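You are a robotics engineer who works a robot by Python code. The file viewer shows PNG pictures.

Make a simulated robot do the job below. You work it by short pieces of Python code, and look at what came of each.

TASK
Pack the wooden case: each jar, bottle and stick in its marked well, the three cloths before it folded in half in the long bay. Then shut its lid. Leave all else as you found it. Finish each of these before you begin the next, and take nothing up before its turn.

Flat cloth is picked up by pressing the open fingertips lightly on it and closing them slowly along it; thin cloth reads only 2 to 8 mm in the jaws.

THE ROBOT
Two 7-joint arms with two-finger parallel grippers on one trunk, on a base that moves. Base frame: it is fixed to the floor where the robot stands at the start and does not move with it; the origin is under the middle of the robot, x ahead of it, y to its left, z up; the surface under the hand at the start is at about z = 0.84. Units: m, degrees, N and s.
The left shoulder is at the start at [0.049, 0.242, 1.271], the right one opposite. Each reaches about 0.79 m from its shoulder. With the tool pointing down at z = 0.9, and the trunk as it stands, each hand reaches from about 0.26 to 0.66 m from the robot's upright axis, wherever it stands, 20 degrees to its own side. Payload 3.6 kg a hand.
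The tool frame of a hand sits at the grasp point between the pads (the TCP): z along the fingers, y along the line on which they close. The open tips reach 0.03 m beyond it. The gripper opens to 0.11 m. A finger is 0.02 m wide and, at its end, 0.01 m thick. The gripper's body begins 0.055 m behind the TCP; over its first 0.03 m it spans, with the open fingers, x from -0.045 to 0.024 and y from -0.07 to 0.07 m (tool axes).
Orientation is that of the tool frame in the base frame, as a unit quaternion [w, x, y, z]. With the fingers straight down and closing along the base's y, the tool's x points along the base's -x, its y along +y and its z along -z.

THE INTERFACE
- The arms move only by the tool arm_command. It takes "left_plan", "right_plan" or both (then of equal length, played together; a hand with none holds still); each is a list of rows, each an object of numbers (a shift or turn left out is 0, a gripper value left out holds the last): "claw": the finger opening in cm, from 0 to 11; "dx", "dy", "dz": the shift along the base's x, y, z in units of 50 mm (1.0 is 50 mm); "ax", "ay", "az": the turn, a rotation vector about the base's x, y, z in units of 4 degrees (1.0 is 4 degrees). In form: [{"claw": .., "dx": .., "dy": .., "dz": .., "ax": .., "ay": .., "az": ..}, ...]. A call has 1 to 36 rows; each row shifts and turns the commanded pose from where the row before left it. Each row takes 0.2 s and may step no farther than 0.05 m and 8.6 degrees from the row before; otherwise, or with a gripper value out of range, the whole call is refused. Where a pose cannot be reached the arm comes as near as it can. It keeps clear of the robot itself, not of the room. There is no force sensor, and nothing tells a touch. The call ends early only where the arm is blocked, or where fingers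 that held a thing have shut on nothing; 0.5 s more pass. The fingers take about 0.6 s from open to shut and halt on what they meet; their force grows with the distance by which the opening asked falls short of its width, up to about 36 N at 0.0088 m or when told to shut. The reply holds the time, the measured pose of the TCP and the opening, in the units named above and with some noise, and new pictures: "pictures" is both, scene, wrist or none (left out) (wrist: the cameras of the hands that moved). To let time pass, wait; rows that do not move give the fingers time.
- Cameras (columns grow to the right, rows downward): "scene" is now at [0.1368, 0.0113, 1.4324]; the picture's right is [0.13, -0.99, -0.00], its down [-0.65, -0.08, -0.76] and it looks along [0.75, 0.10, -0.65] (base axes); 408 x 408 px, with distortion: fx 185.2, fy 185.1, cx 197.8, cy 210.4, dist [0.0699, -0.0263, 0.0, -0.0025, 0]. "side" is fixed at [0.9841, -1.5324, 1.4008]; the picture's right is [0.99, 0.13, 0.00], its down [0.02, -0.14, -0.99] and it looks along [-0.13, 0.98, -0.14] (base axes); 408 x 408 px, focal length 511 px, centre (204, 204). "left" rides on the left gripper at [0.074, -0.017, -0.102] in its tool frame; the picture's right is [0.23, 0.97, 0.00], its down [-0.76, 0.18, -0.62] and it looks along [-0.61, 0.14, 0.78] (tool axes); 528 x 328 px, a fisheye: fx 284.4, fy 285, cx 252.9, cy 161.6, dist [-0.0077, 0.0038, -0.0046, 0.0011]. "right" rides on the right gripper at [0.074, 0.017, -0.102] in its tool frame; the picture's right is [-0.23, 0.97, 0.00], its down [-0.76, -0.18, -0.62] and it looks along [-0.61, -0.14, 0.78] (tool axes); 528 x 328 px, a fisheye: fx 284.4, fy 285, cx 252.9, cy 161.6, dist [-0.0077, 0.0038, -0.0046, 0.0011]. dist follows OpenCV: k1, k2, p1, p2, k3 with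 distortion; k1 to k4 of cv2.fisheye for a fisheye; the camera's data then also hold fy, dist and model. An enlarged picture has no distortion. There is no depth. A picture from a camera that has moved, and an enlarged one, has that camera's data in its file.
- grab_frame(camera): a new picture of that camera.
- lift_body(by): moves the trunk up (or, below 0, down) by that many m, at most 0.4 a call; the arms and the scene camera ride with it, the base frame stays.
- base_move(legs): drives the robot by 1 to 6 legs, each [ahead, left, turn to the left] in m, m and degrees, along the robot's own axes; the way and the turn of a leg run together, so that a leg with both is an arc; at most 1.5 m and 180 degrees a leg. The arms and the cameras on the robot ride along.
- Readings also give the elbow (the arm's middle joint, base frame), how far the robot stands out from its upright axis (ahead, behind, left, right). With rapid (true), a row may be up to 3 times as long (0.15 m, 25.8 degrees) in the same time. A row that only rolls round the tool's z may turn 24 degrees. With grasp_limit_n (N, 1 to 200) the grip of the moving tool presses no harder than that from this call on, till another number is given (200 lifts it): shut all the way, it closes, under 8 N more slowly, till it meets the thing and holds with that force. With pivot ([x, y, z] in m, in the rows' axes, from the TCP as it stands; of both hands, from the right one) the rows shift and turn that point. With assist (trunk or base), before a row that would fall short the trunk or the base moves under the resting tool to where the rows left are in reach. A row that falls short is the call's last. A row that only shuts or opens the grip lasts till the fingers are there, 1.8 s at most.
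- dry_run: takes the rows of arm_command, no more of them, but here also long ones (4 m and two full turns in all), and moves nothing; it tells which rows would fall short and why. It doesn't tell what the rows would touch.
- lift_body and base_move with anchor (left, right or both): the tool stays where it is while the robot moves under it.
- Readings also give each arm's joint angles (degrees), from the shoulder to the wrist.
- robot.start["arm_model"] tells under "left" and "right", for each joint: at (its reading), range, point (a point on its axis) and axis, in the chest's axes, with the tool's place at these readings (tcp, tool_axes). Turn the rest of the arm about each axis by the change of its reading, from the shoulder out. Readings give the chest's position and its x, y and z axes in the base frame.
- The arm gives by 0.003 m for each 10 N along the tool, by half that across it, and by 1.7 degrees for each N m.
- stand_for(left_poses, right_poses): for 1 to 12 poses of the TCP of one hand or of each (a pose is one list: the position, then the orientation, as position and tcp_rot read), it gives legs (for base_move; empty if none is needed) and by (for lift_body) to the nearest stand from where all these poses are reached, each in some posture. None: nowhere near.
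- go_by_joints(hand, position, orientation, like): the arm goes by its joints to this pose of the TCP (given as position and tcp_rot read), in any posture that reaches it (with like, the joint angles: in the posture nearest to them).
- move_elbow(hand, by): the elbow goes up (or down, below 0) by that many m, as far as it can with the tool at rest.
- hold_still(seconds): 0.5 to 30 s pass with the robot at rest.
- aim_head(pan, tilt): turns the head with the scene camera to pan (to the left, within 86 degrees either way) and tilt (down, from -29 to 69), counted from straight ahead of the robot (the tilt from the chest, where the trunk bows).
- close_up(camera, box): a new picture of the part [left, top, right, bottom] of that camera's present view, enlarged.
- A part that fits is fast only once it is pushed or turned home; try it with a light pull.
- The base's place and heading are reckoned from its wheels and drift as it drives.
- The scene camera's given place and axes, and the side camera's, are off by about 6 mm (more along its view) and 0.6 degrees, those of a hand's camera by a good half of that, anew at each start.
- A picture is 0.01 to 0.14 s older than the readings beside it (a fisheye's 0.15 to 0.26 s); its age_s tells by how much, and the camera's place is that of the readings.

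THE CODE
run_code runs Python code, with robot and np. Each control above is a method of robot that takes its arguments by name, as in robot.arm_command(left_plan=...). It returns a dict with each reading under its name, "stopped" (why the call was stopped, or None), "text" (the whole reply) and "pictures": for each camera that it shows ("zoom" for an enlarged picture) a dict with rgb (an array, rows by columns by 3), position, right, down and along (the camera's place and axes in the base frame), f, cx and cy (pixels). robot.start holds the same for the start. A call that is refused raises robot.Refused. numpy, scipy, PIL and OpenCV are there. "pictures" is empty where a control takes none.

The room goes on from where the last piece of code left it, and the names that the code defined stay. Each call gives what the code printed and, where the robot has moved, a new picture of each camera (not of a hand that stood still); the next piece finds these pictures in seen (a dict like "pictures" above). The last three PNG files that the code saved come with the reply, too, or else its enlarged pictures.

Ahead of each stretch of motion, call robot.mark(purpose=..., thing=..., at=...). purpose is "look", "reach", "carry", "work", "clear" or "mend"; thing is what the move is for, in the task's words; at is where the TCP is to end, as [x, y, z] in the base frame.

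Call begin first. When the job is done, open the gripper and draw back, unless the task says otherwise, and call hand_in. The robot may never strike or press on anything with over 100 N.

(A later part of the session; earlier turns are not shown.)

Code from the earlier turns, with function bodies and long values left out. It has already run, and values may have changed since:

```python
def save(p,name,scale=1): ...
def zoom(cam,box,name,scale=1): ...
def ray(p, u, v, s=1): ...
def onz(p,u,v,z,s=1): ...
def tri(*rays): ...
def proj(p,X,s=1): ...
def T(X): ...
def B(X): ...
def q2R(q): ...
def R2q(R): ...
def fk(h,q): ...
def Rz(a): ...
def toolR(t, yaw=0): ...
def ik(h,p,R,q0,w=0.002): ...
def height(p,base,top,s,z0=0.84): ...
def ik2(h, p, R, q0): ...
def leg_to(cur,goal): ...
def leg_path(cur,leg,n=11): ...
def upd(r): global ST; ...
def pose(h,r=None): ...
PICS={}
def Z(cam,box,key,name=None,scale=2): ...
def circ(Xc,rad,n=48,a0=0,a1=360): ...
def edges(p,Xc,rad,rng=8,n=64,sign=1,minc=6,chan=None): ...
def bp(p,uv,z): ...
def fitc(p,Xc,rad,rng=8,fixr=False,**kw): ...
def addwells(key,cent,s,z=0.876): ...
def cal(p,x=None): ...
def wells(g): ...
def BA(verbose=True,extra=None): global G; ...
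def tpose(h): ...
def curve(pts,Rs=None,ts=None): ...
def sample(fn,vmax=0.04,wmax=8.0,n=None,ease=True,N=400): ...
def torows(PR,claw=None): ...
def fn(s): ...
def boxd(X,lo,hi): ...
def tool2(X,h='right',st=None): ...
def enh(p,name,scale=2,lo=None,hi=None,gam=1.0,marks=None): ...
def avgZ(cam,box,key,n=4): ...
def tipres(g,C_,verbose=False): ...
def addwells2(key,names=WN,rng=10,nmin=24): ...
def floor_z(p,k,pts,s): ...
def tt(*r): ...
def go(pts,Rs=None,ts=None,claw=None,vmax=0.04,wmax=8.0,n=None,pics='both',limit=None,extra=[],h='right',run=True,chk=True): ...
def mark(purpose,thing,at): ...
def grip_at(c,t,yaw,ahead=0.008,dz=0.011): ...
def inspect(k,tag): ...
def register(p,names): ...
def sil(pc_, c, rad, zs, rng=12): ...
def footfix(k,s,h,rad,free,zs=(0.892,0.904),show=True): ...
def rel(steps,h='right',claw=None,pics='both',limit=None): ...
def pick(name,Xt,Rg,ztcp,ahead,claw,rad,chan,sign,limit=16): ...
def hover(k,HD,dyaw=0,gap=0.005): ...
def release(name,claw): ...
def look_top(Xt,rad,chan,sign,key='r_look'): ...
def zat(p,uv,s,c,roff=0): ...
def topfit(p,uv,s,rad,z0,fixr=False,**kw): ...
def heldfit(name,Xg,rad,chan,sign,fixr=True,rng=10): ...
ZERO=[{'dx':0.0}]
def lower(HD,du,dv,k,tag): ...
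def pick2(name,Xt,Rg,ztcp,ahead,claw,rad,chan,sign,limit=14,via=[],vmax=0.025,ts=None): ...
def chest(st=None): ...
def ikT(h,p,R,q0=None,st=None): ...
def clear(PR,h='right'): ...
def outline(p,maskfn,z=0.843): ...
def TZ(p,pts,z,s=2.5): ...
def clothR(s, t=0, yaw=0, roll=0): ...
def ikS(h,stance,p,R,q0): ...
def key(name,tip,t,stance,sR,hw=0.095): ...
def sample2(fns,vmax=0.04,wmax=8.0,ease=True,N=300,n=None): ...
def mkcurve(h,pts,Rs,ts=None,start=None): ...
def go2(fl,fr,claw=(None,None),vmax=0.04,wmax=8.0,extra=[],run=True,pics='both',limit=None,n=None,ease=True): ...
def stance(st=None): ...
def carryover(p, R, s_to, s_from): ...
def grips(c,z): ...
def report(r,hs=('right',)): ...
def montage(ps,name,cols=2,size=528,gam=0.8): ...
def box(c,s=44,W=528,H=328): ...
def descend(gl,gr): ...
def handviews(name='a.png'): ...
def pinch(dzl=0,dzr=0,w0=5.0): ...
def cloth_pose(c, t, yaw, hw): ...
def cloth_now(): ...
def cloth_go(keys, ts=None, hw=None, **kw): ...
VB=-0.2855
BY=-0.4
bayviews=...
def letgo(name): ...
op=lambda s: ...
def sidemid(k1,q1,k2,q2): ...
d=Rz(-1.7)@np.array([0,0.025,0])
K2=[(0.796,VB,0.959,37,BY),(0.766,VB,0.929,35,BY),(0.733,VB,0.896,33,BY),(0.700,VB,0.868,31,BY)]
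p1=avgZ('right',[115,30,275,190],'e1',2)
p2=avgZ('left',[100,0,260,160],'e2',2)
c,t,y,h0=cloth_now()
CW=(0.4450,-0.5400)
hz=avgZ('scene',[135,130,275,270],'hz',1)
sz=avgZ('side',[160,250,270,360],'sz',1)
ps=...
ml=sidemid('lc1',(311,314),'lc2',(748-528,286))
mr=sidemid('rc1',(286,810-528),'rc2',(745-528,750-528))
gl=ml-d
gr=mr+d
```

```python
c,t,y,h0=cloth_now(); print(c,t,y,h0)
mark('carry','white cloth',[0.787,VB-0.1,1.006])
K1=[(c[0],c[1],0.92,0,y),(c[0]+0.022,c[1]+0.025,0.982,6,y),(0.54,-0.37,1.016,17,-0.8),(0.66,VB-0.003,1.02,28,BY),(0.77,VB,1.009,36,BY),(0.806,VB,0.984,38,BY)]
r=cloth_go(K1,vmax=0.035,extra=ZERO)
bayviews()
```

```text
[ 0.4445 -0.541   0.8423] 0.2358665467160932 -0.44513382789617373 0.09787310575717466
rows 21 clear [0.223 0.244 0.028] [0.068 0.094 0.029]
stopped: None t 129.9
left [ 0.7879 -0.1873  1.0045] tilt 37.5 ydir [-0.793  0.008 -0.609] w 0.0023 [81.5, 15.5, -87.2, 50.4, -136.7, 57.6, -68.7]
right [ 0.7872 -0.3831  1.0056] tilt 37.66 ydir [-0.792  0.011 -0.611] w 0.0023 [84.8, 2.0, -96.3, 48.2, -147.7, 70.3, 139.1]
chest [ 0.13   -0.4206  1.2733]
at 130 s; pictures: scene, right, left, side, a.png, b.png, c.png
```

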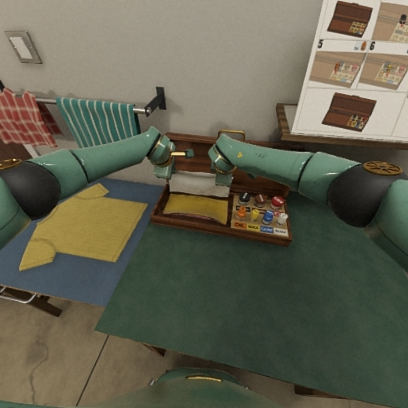

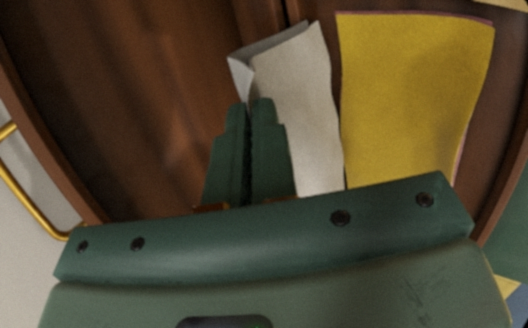

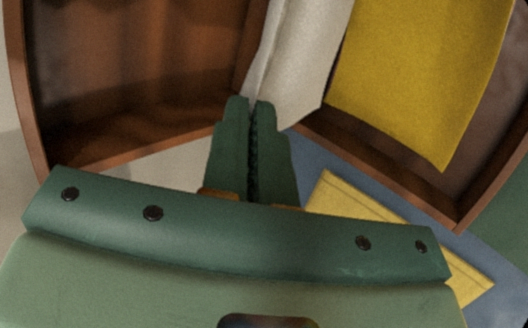

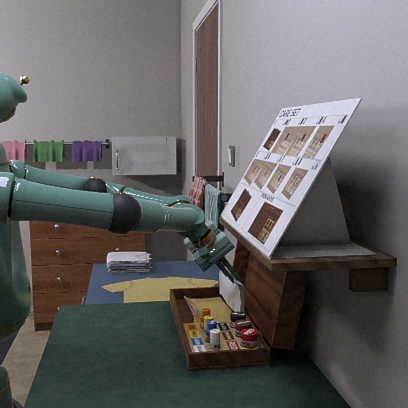

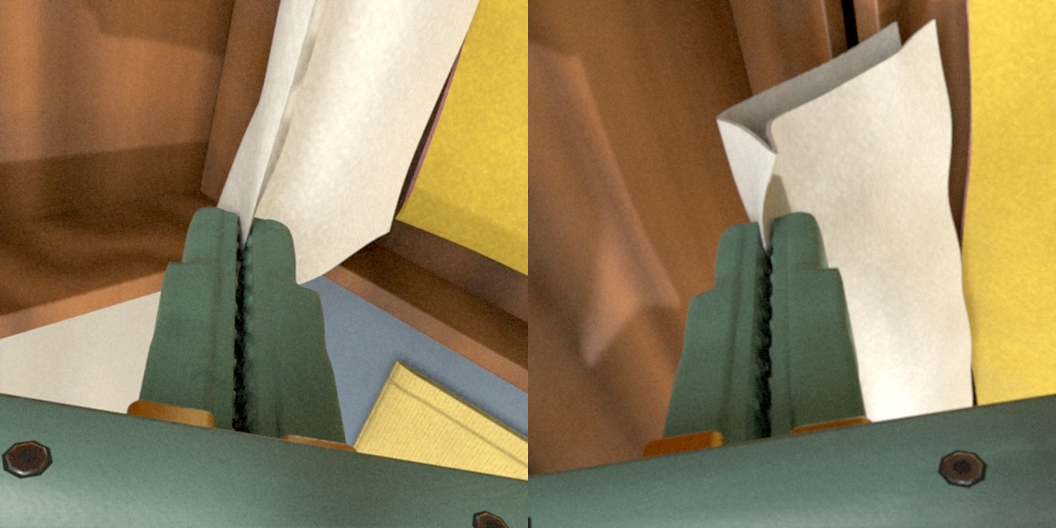

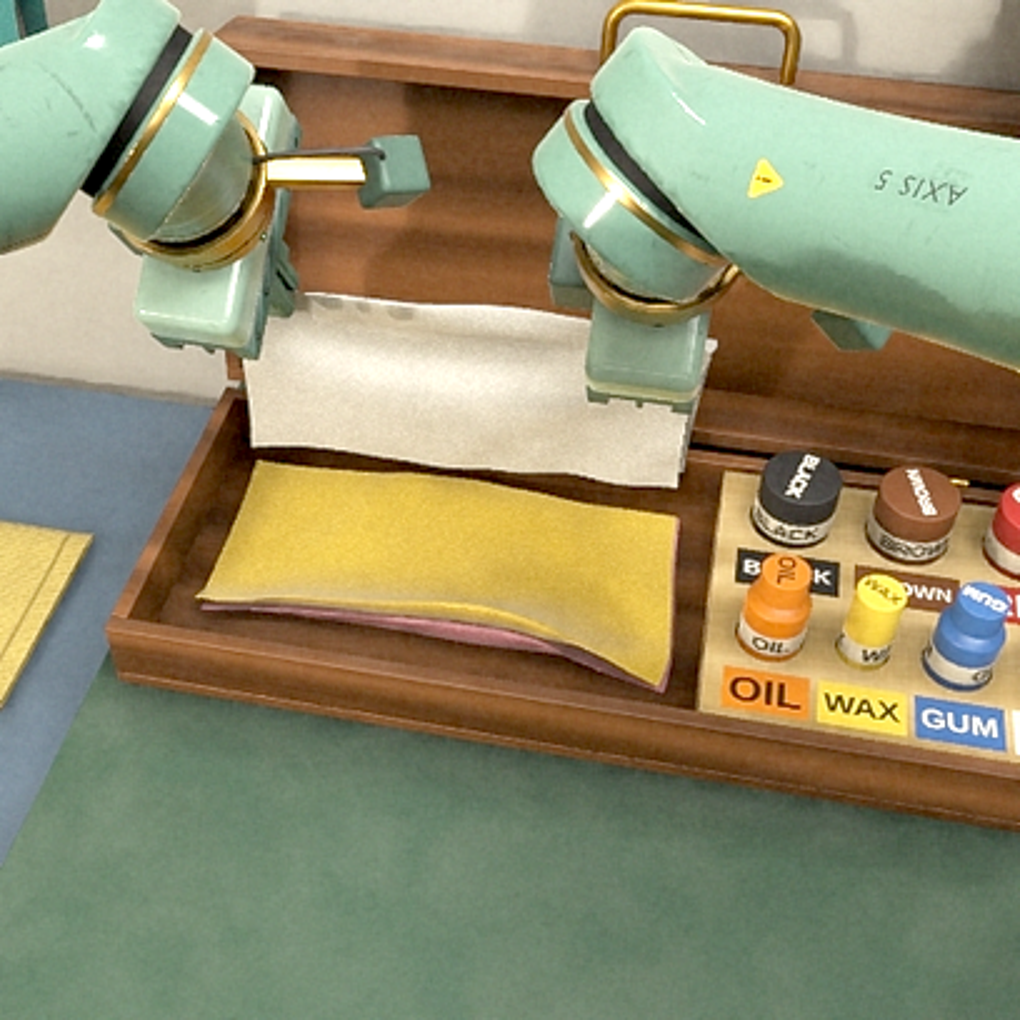

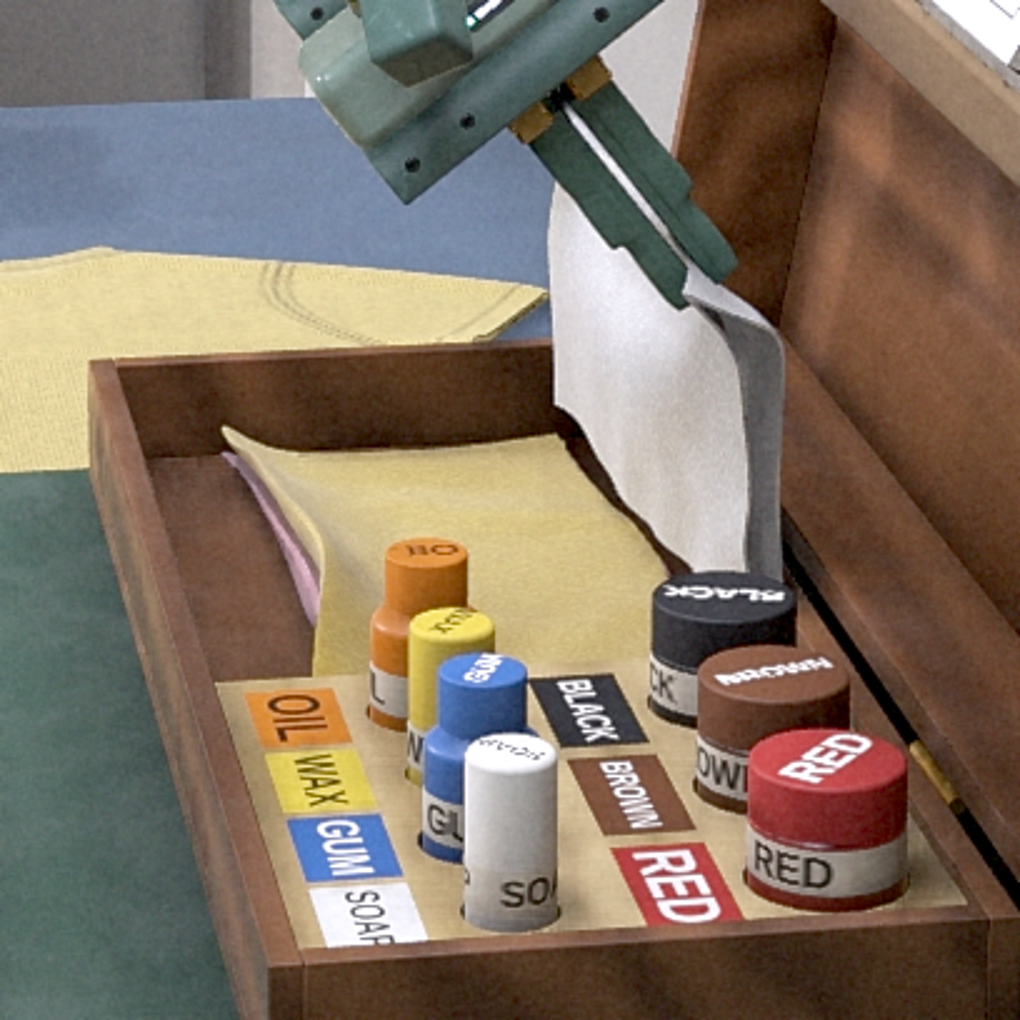

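```python
mark('work','white cloth',[0.682,VB-0.1,0.898])
K2=[(0.796,VB,0.963,37,BY),(0.765,VB,0.933,35,BY),(0.731,VB,0.900,33,BY),(0.697,VB,0.872,31,BY)]
r=cloth_go(K2,vmax=0.018,extra=ZERO)
bayviews()
p1=avgZ('right',[115,30,275,190],'e1',2); p2=avgZ('left',[100,0,300,200],'e2',2); montage([p2,p1],'a.png',gam=0.7)
```

```text
rows 12 clear [0.226 0.281 0.028] [0.075 0.093 0.029]
stopped: None t 133.0
left [ 0.6813 -0.1875  0.898 ] tilt 31.15 ydir [-0.856  0.002 -0.517] w 0.0023 [71.6, 27.8, -92.5, 74.9, -149.2, 59.5, -50.8]
right [ 0.6808 -0.3835  0.898 ] tilt 31.29 ydir [-0.855  0.001 -0.519] w 0.0023 [77.1, 7.4, -104.1, 68.5, -156.2, 75.4, 156.3]
chest [ 0.13   -0.4207  1.2728]
at 133 s; pictures: scene, right, left, side, b.png, c.png, a.png
```

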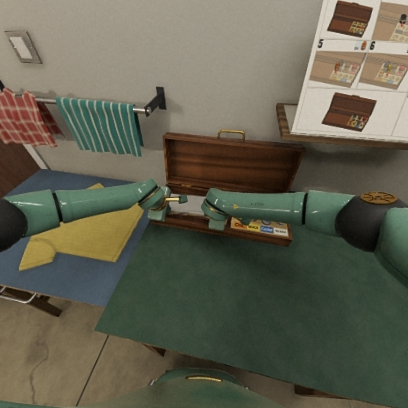

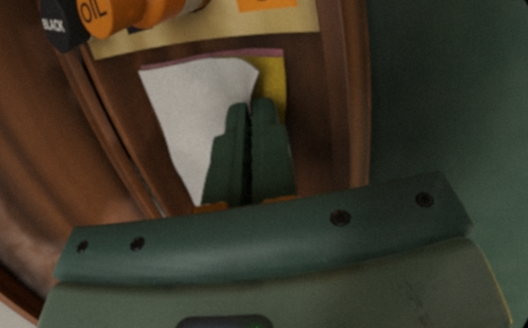

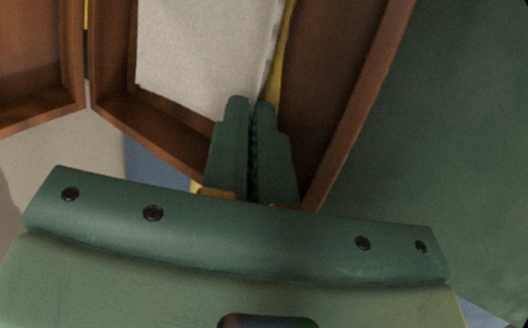

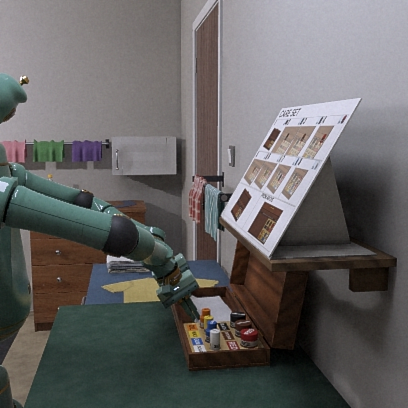

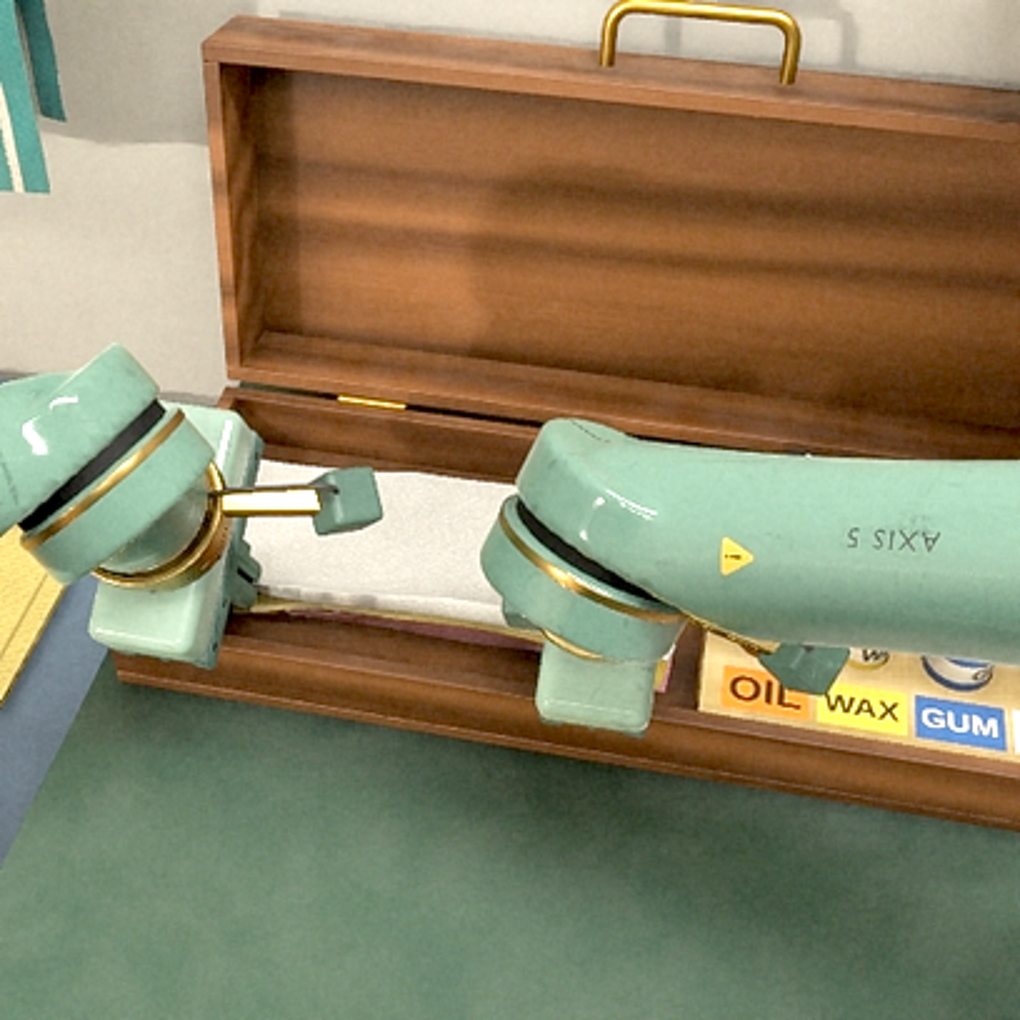

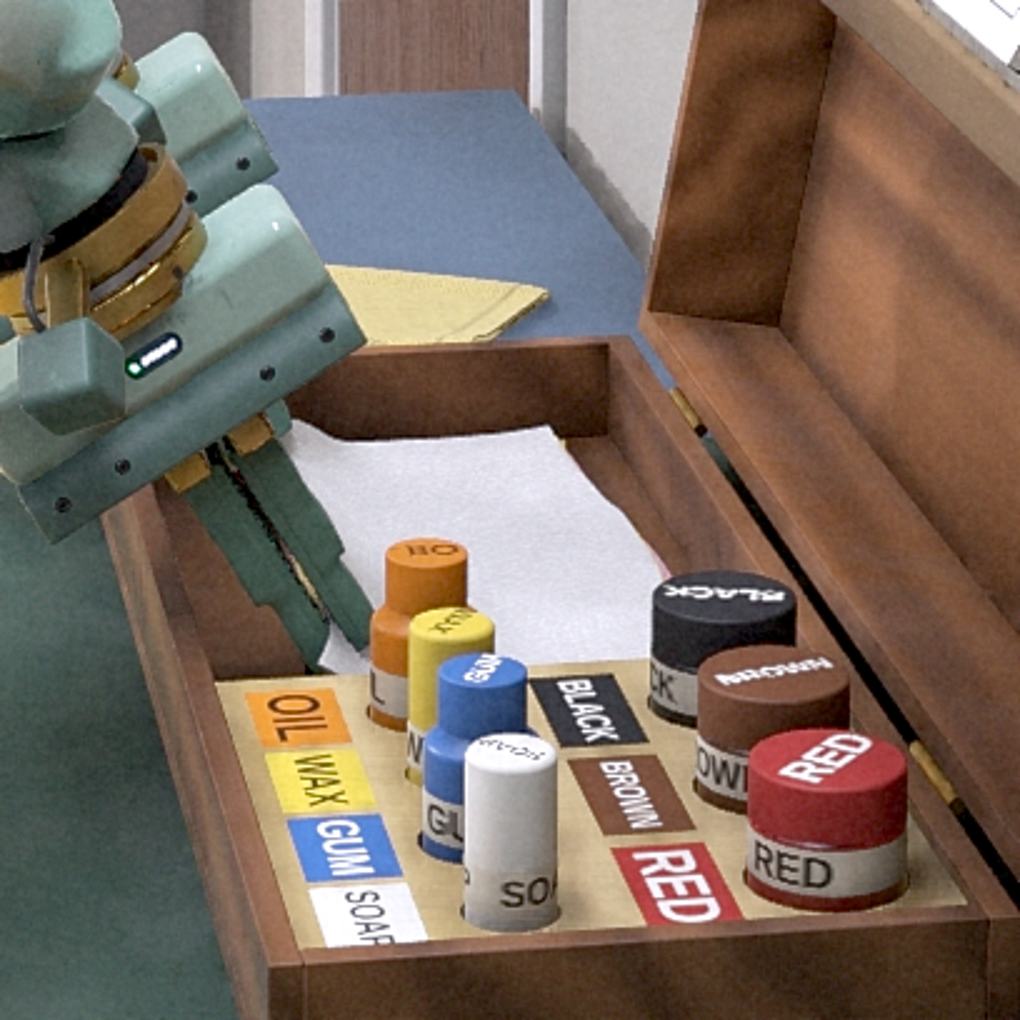

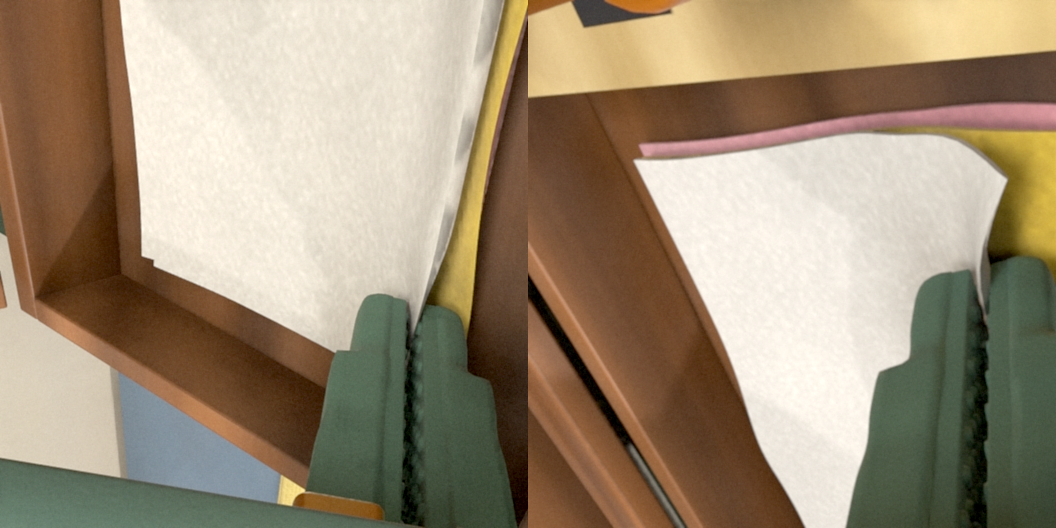

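```python
letgo('white cloth')
c,t,y,h0=cloth_now()
r=cloth_go([(c[0]-0.017,c[1],c[2]+0.03,31,y),(c[0]-0.025,c[1],c[2]+0.06,31,y)],vmax=0.03,extra=ZERO*2)
hz=avgZ('scene',[145,170,245,270],'hz',2); enh(hz,'b.png',2.5,gam=0.7)
sz=avgZ('side',[165,270,245,350],'sz',2); enh(sz,'c.png',2.5,gam=0.7)
p2=avgZ('left',[110,0,400,290],'e2',2); enh(p2,'a.png',2,gam=0.7)
```

```text
stopped: None t 133.6
left [ 0.6819 -0.1871  0.8983] tilt 31.15 ydir [-0.856  0.002 -0.517] w 0.0154 [71.7, 27.7, -92.5, 74.8, -149.0, 59.5, -51.0]
right [ 0.6802 -0.3833  0.8983] tilt 31.29 ydir [-0.855  0.001 -0.519] w 0.0152 [77.1, 7.4, -104.1, 68.7, -156.1, 75.5, 156.3]
chest [ 0.1301 -0.4207  1.2728]
rows 6 clear [0.265 0.322 0.115] [0.174 0.171 0.116]
stopped: None t 134.9
left [ 0.6566 -0.187   0.9577] tilt 31.15 ydir [-0.856  0.002 -0.517] w 0.0154 [77.8, 34.4, -93.1, 89.7, -150.2, 68.9, -49.3]
right [ 0.6559 -0.3838  0.9582] tilt 31.09 ydir [-0.856  0.004 -0.516] w 0.0152 [84.2, 11.8, -103.6, 83.1, -156.0, 85.1, 157.4]
chest [ 0.1302 -0.4206  1.2728]
at 135 s; pictures: scene, right, left, side, b.png, c.png, a.png
```

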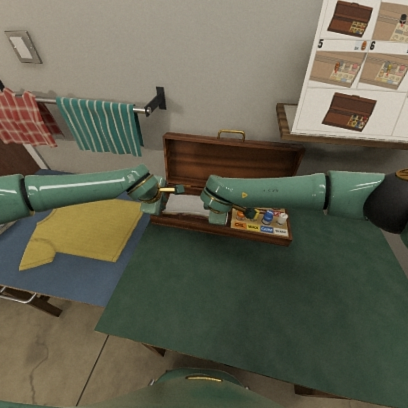

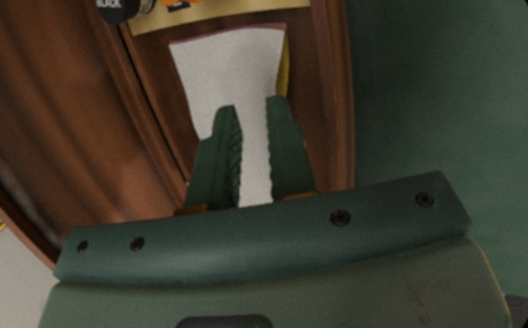

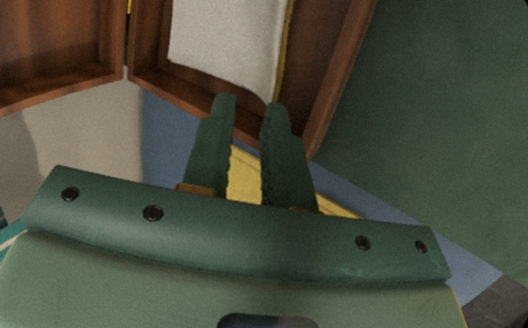

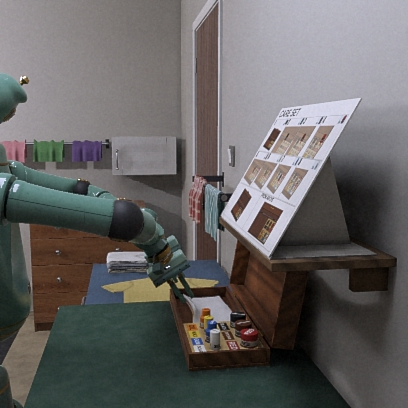

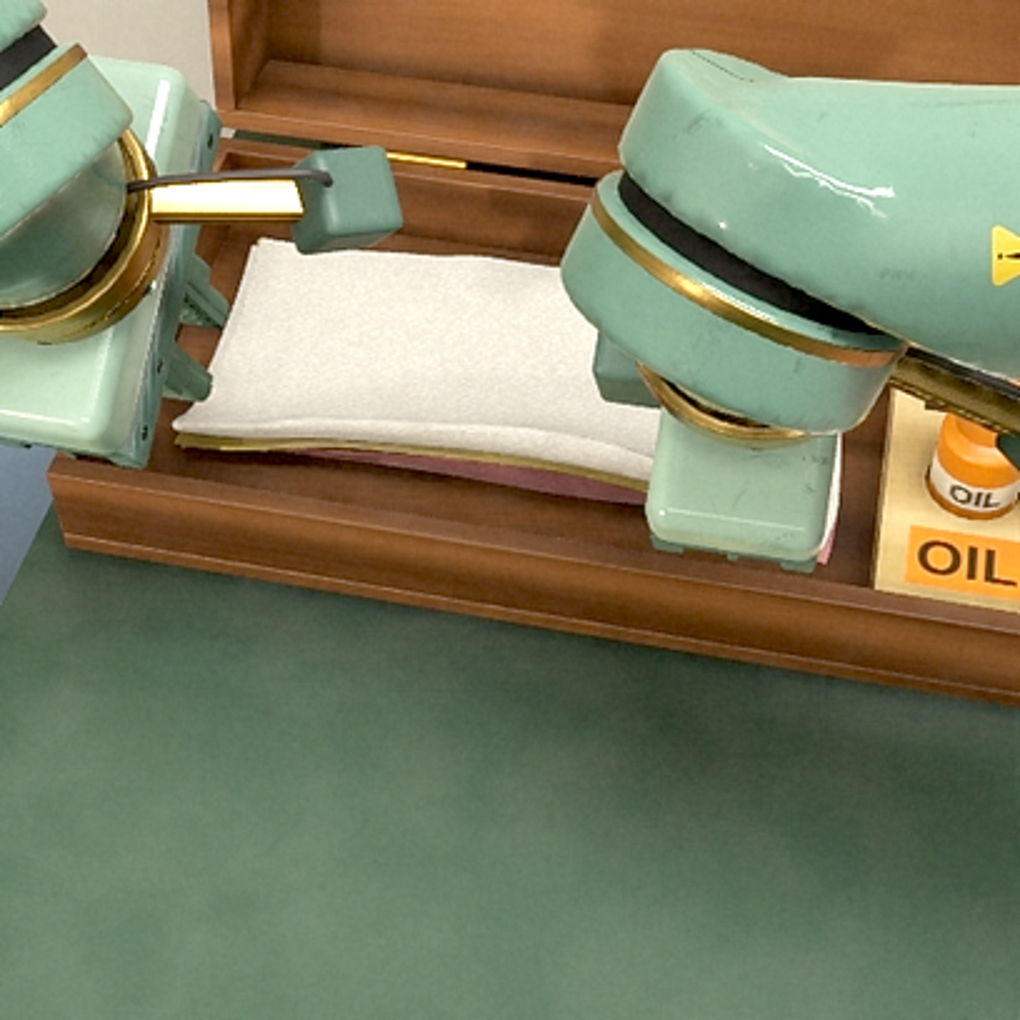

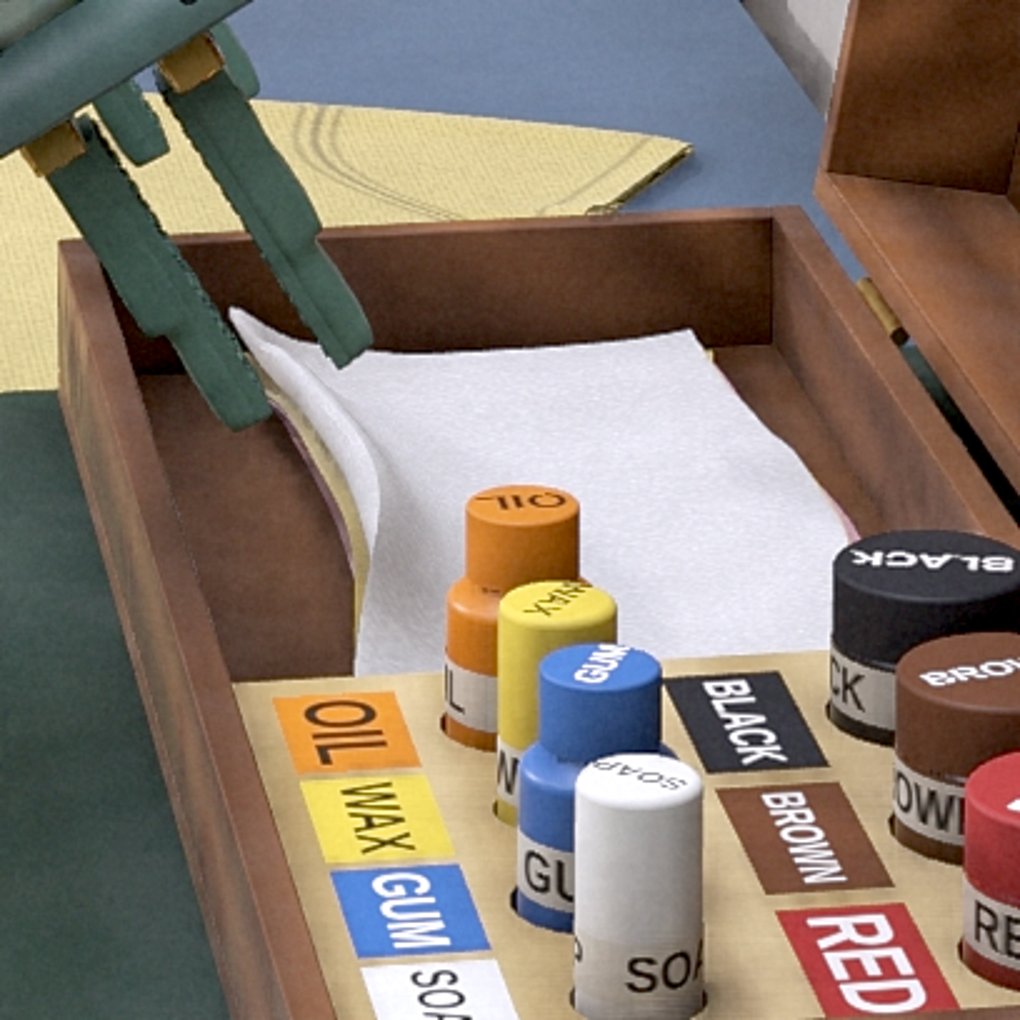

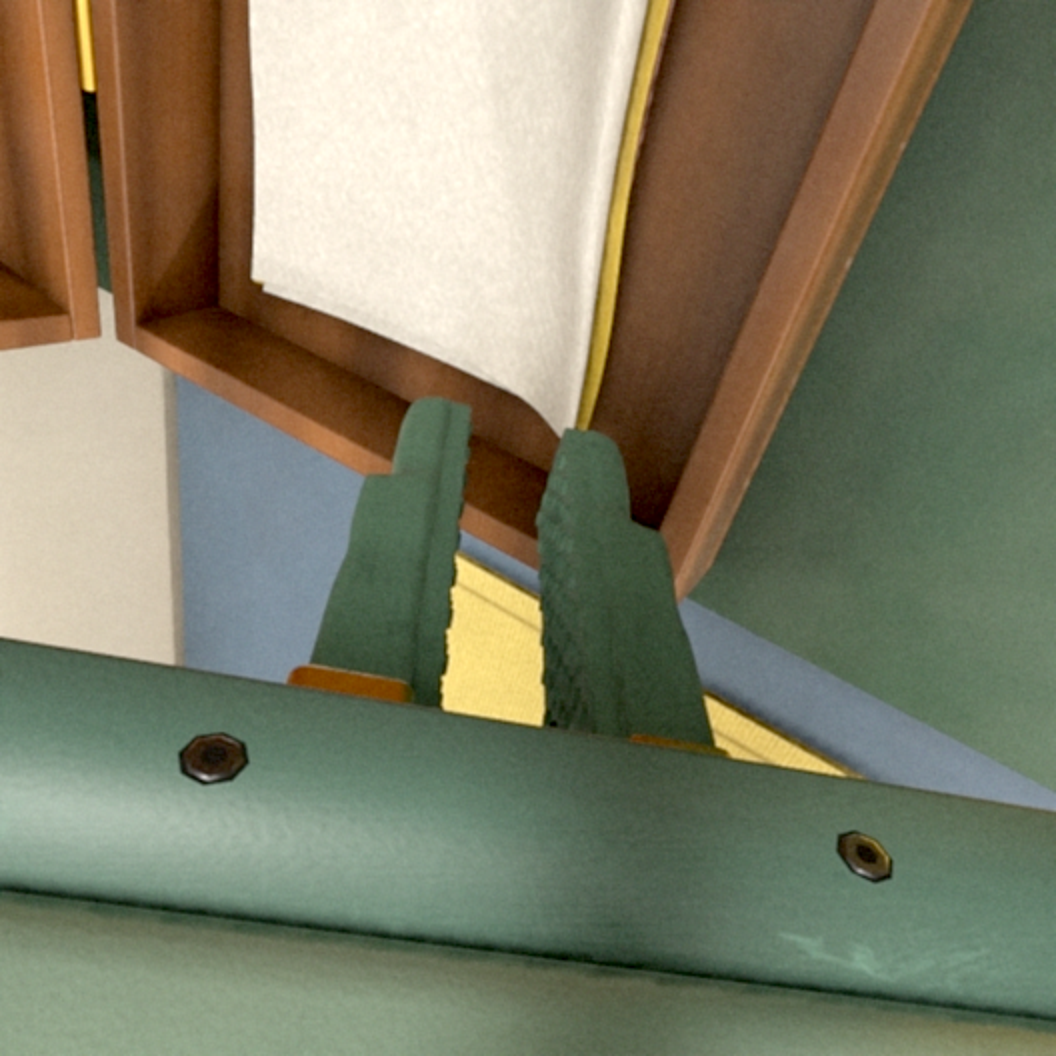

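```python
print('corner',tt(ray(cal(hz),172,426,2.5),ray(cal(sz),230,308,2.5)))
print('back corner',tt(ray(cal(hz),260,239,2.5),ray(cal(sz),690,329,2.5)))
crest_h=[(250,422),(330,419),(400,420),(470,424),(550,433),(620,447)]
crest_s=np.array([(230,308),(262,325),(300,358),(335,398),(362,438),(377,475),(379,510),(372,560)],float)
for q in crest_h:
    best=None
    for s in np.linspace(0,len(crest_s)-1,200):
        uv=[np.interp(s,np.arange(len(crest_s)),crest_s[:,i]) for i in (0,1)]
        X,e_=tri(ray(cal(hz),*q,2.5),ray(cal(sz),*uv,2.5))
        if best is None or e_[0]<best[1]: best=(T(X),e_[0])
    print(best)
print('hinge',tt(ray(cal(PICS['h_blackhov']),831,348,2.5),ray(cal(PICS['s_blackhov']),888,735,2.5)),tt(ray(cal(PICS['h_blackhov']),687,376,2.5),ray(cal(PICS['s_blackhov']),822,638,2.5)))
print('hinge L',tt(ray(cal(hz),466,164,2.5),ray(cal(sz),899,335,2.5)))
hh=avgZ('scene',[197,105,265,173],'h_handle',3); enh(hh,'a.png',2.5,gam=0.7)
```

```text
corner (array([ 0.6849, -0.1644,  0.8733]), array([0.0008, 0.0008]))
back corner (array([ 0.8047, -0.1609,  0.8604]), array([0.0007, 0.0007]))
(array([ 0.682 , -0.1972,  0.8844]), np.float64(0.0))
(array([ 0.6828, -0.2282,  0.8919]), np.float64(0.0))
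(array([ 0.6792, -0.2559,  0.9011]), np.float64(0.0))
(array([ 0.6725, -0.2834,  0.9122]), np.float64(0.0))
(array([ 0.7012, -0.3064,  0.8811]), np.float64(0.0))
(array([ 0.6984, -0.333 ,  0.8823]), np.float64(0.0))
hinge (array([ 0.838 , -0.5649,  0.8844]), array([0., 0.])) (array([ 0.838, -0.524,  0.885]), array([0.0001, 0.0001]))
hinge L (array([ 0.8409, -0.2428,  0.8843]), array([0.0001, 0.0001]))
at 135 s; pictures: a.png
```

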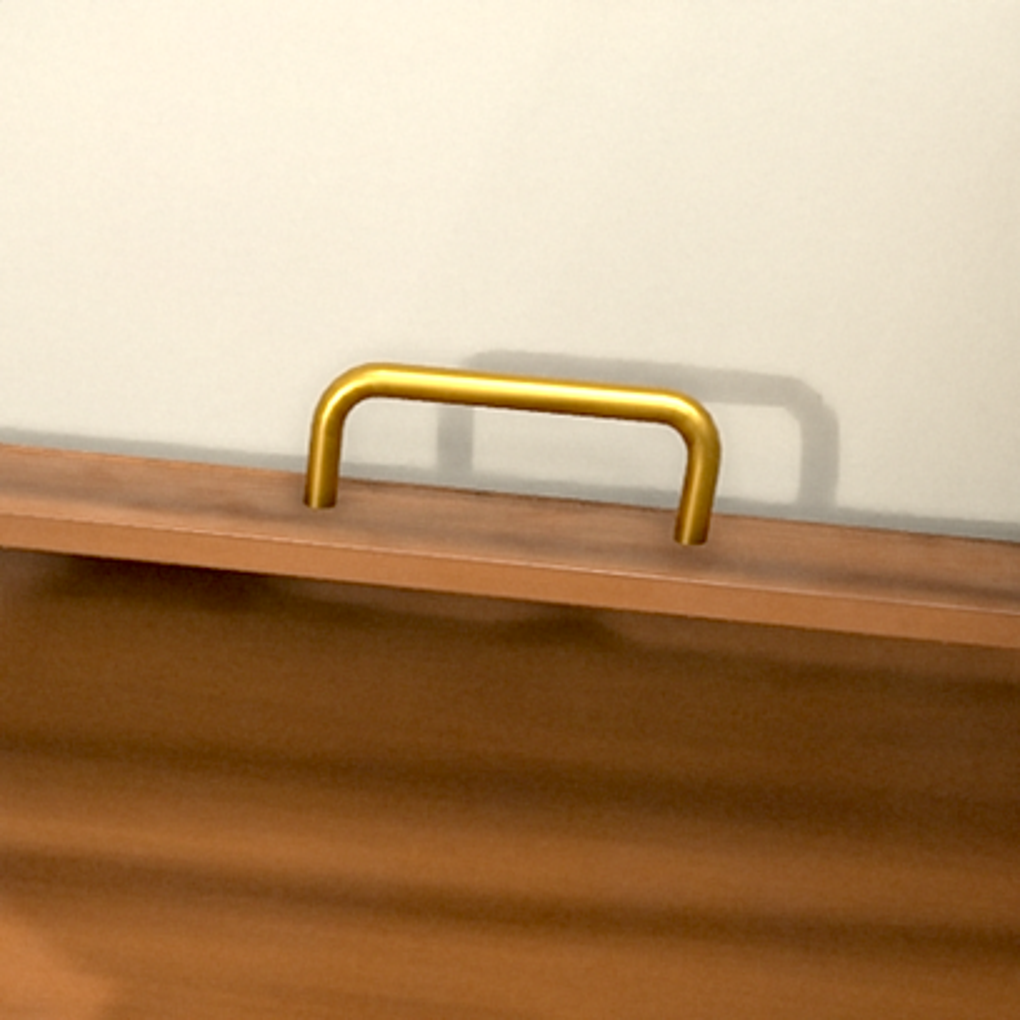

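```python
Rs_=clothR(-1,29,0); tip2tcp=lambda q,R:np.array(q,float)-0.03*R[:,2]
mark('work','three cloths',tip2tcp((0.698,-0.295,0.865),Rs_))
fl=mkcurve('left',[tip2tcp((0.715,-0.255,0.92),Rs_),tip2tcp((0.732,-0.295,0.888),Rs_)],Rs_,ts=[0,0.6,1])
fr=mkcurve('right',[[0.575,-0.49,0.99],[0.52,-0.60,1.01]],clothR(-1,12,0),ts=[0,0.55,1])
r=go2(fl,fr,claw=(0.0,None),vmax=0.04,limit=12,pics='none')
if r and not r['stopped']:
    r=go([tip2tcp(q,Rs_) for q in [(0.722,-0.295,0.877),(0.707,-0.295,0.872),(0.698,-0.295,0.865)]],Rs_,vmax=0.009,h='left',extra=ZERO)
    hz=avgZ('scene',[145,170,245,270],'hz',2); enh(hz,'b.png',2.5,gam=0.7)
    sz=avgZ('side',[165,270,245,350],'sz',2); enh(sz,'c.png',2.5,gam=0.7)
    p2=avgZ('left',[110,0,400,290],'e2',2); enh(p2,'a.png',2,gam=0.7)
```

```text
rows 9 clear [0.18  0.207 0.082] [0.174 0.166 0.151]
stopped: None t 137.2
left [ 0.7179 -0.2948  0.9146] tilt 29.02 ydir [-0.874  0.006 -0.485] w 0.0 [74.7, 7.7, -92.6, 56.7, -145.6, 65.0, -54.3]
right [ 0.5194 -0.6001  1.0102] tilt 11.86 ydir [-0.979  0.004 -0.205] w 0.0152 [93.9, 56.7, -105.1, 129.0, -139.6, 91.2, 147.2]
chest [ 0.1301 -0.4207  1.2725]
rows 8 clear [0.18  0.206 0.082]
stopped: None t 138.8
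left [ 0.683  -0.2953  0.891 ] tilt 29.02 ydir [-0.874  0.006 -0.485] w 0.0 [73.8, 11.9, -97.5, 66.8, -149.7, 65.0, -44.7]
chest [ 0.13   -0.4207  1.2723]
at 139 s; pictures: scene, right, left, side, b.png, c.png, a.png
```

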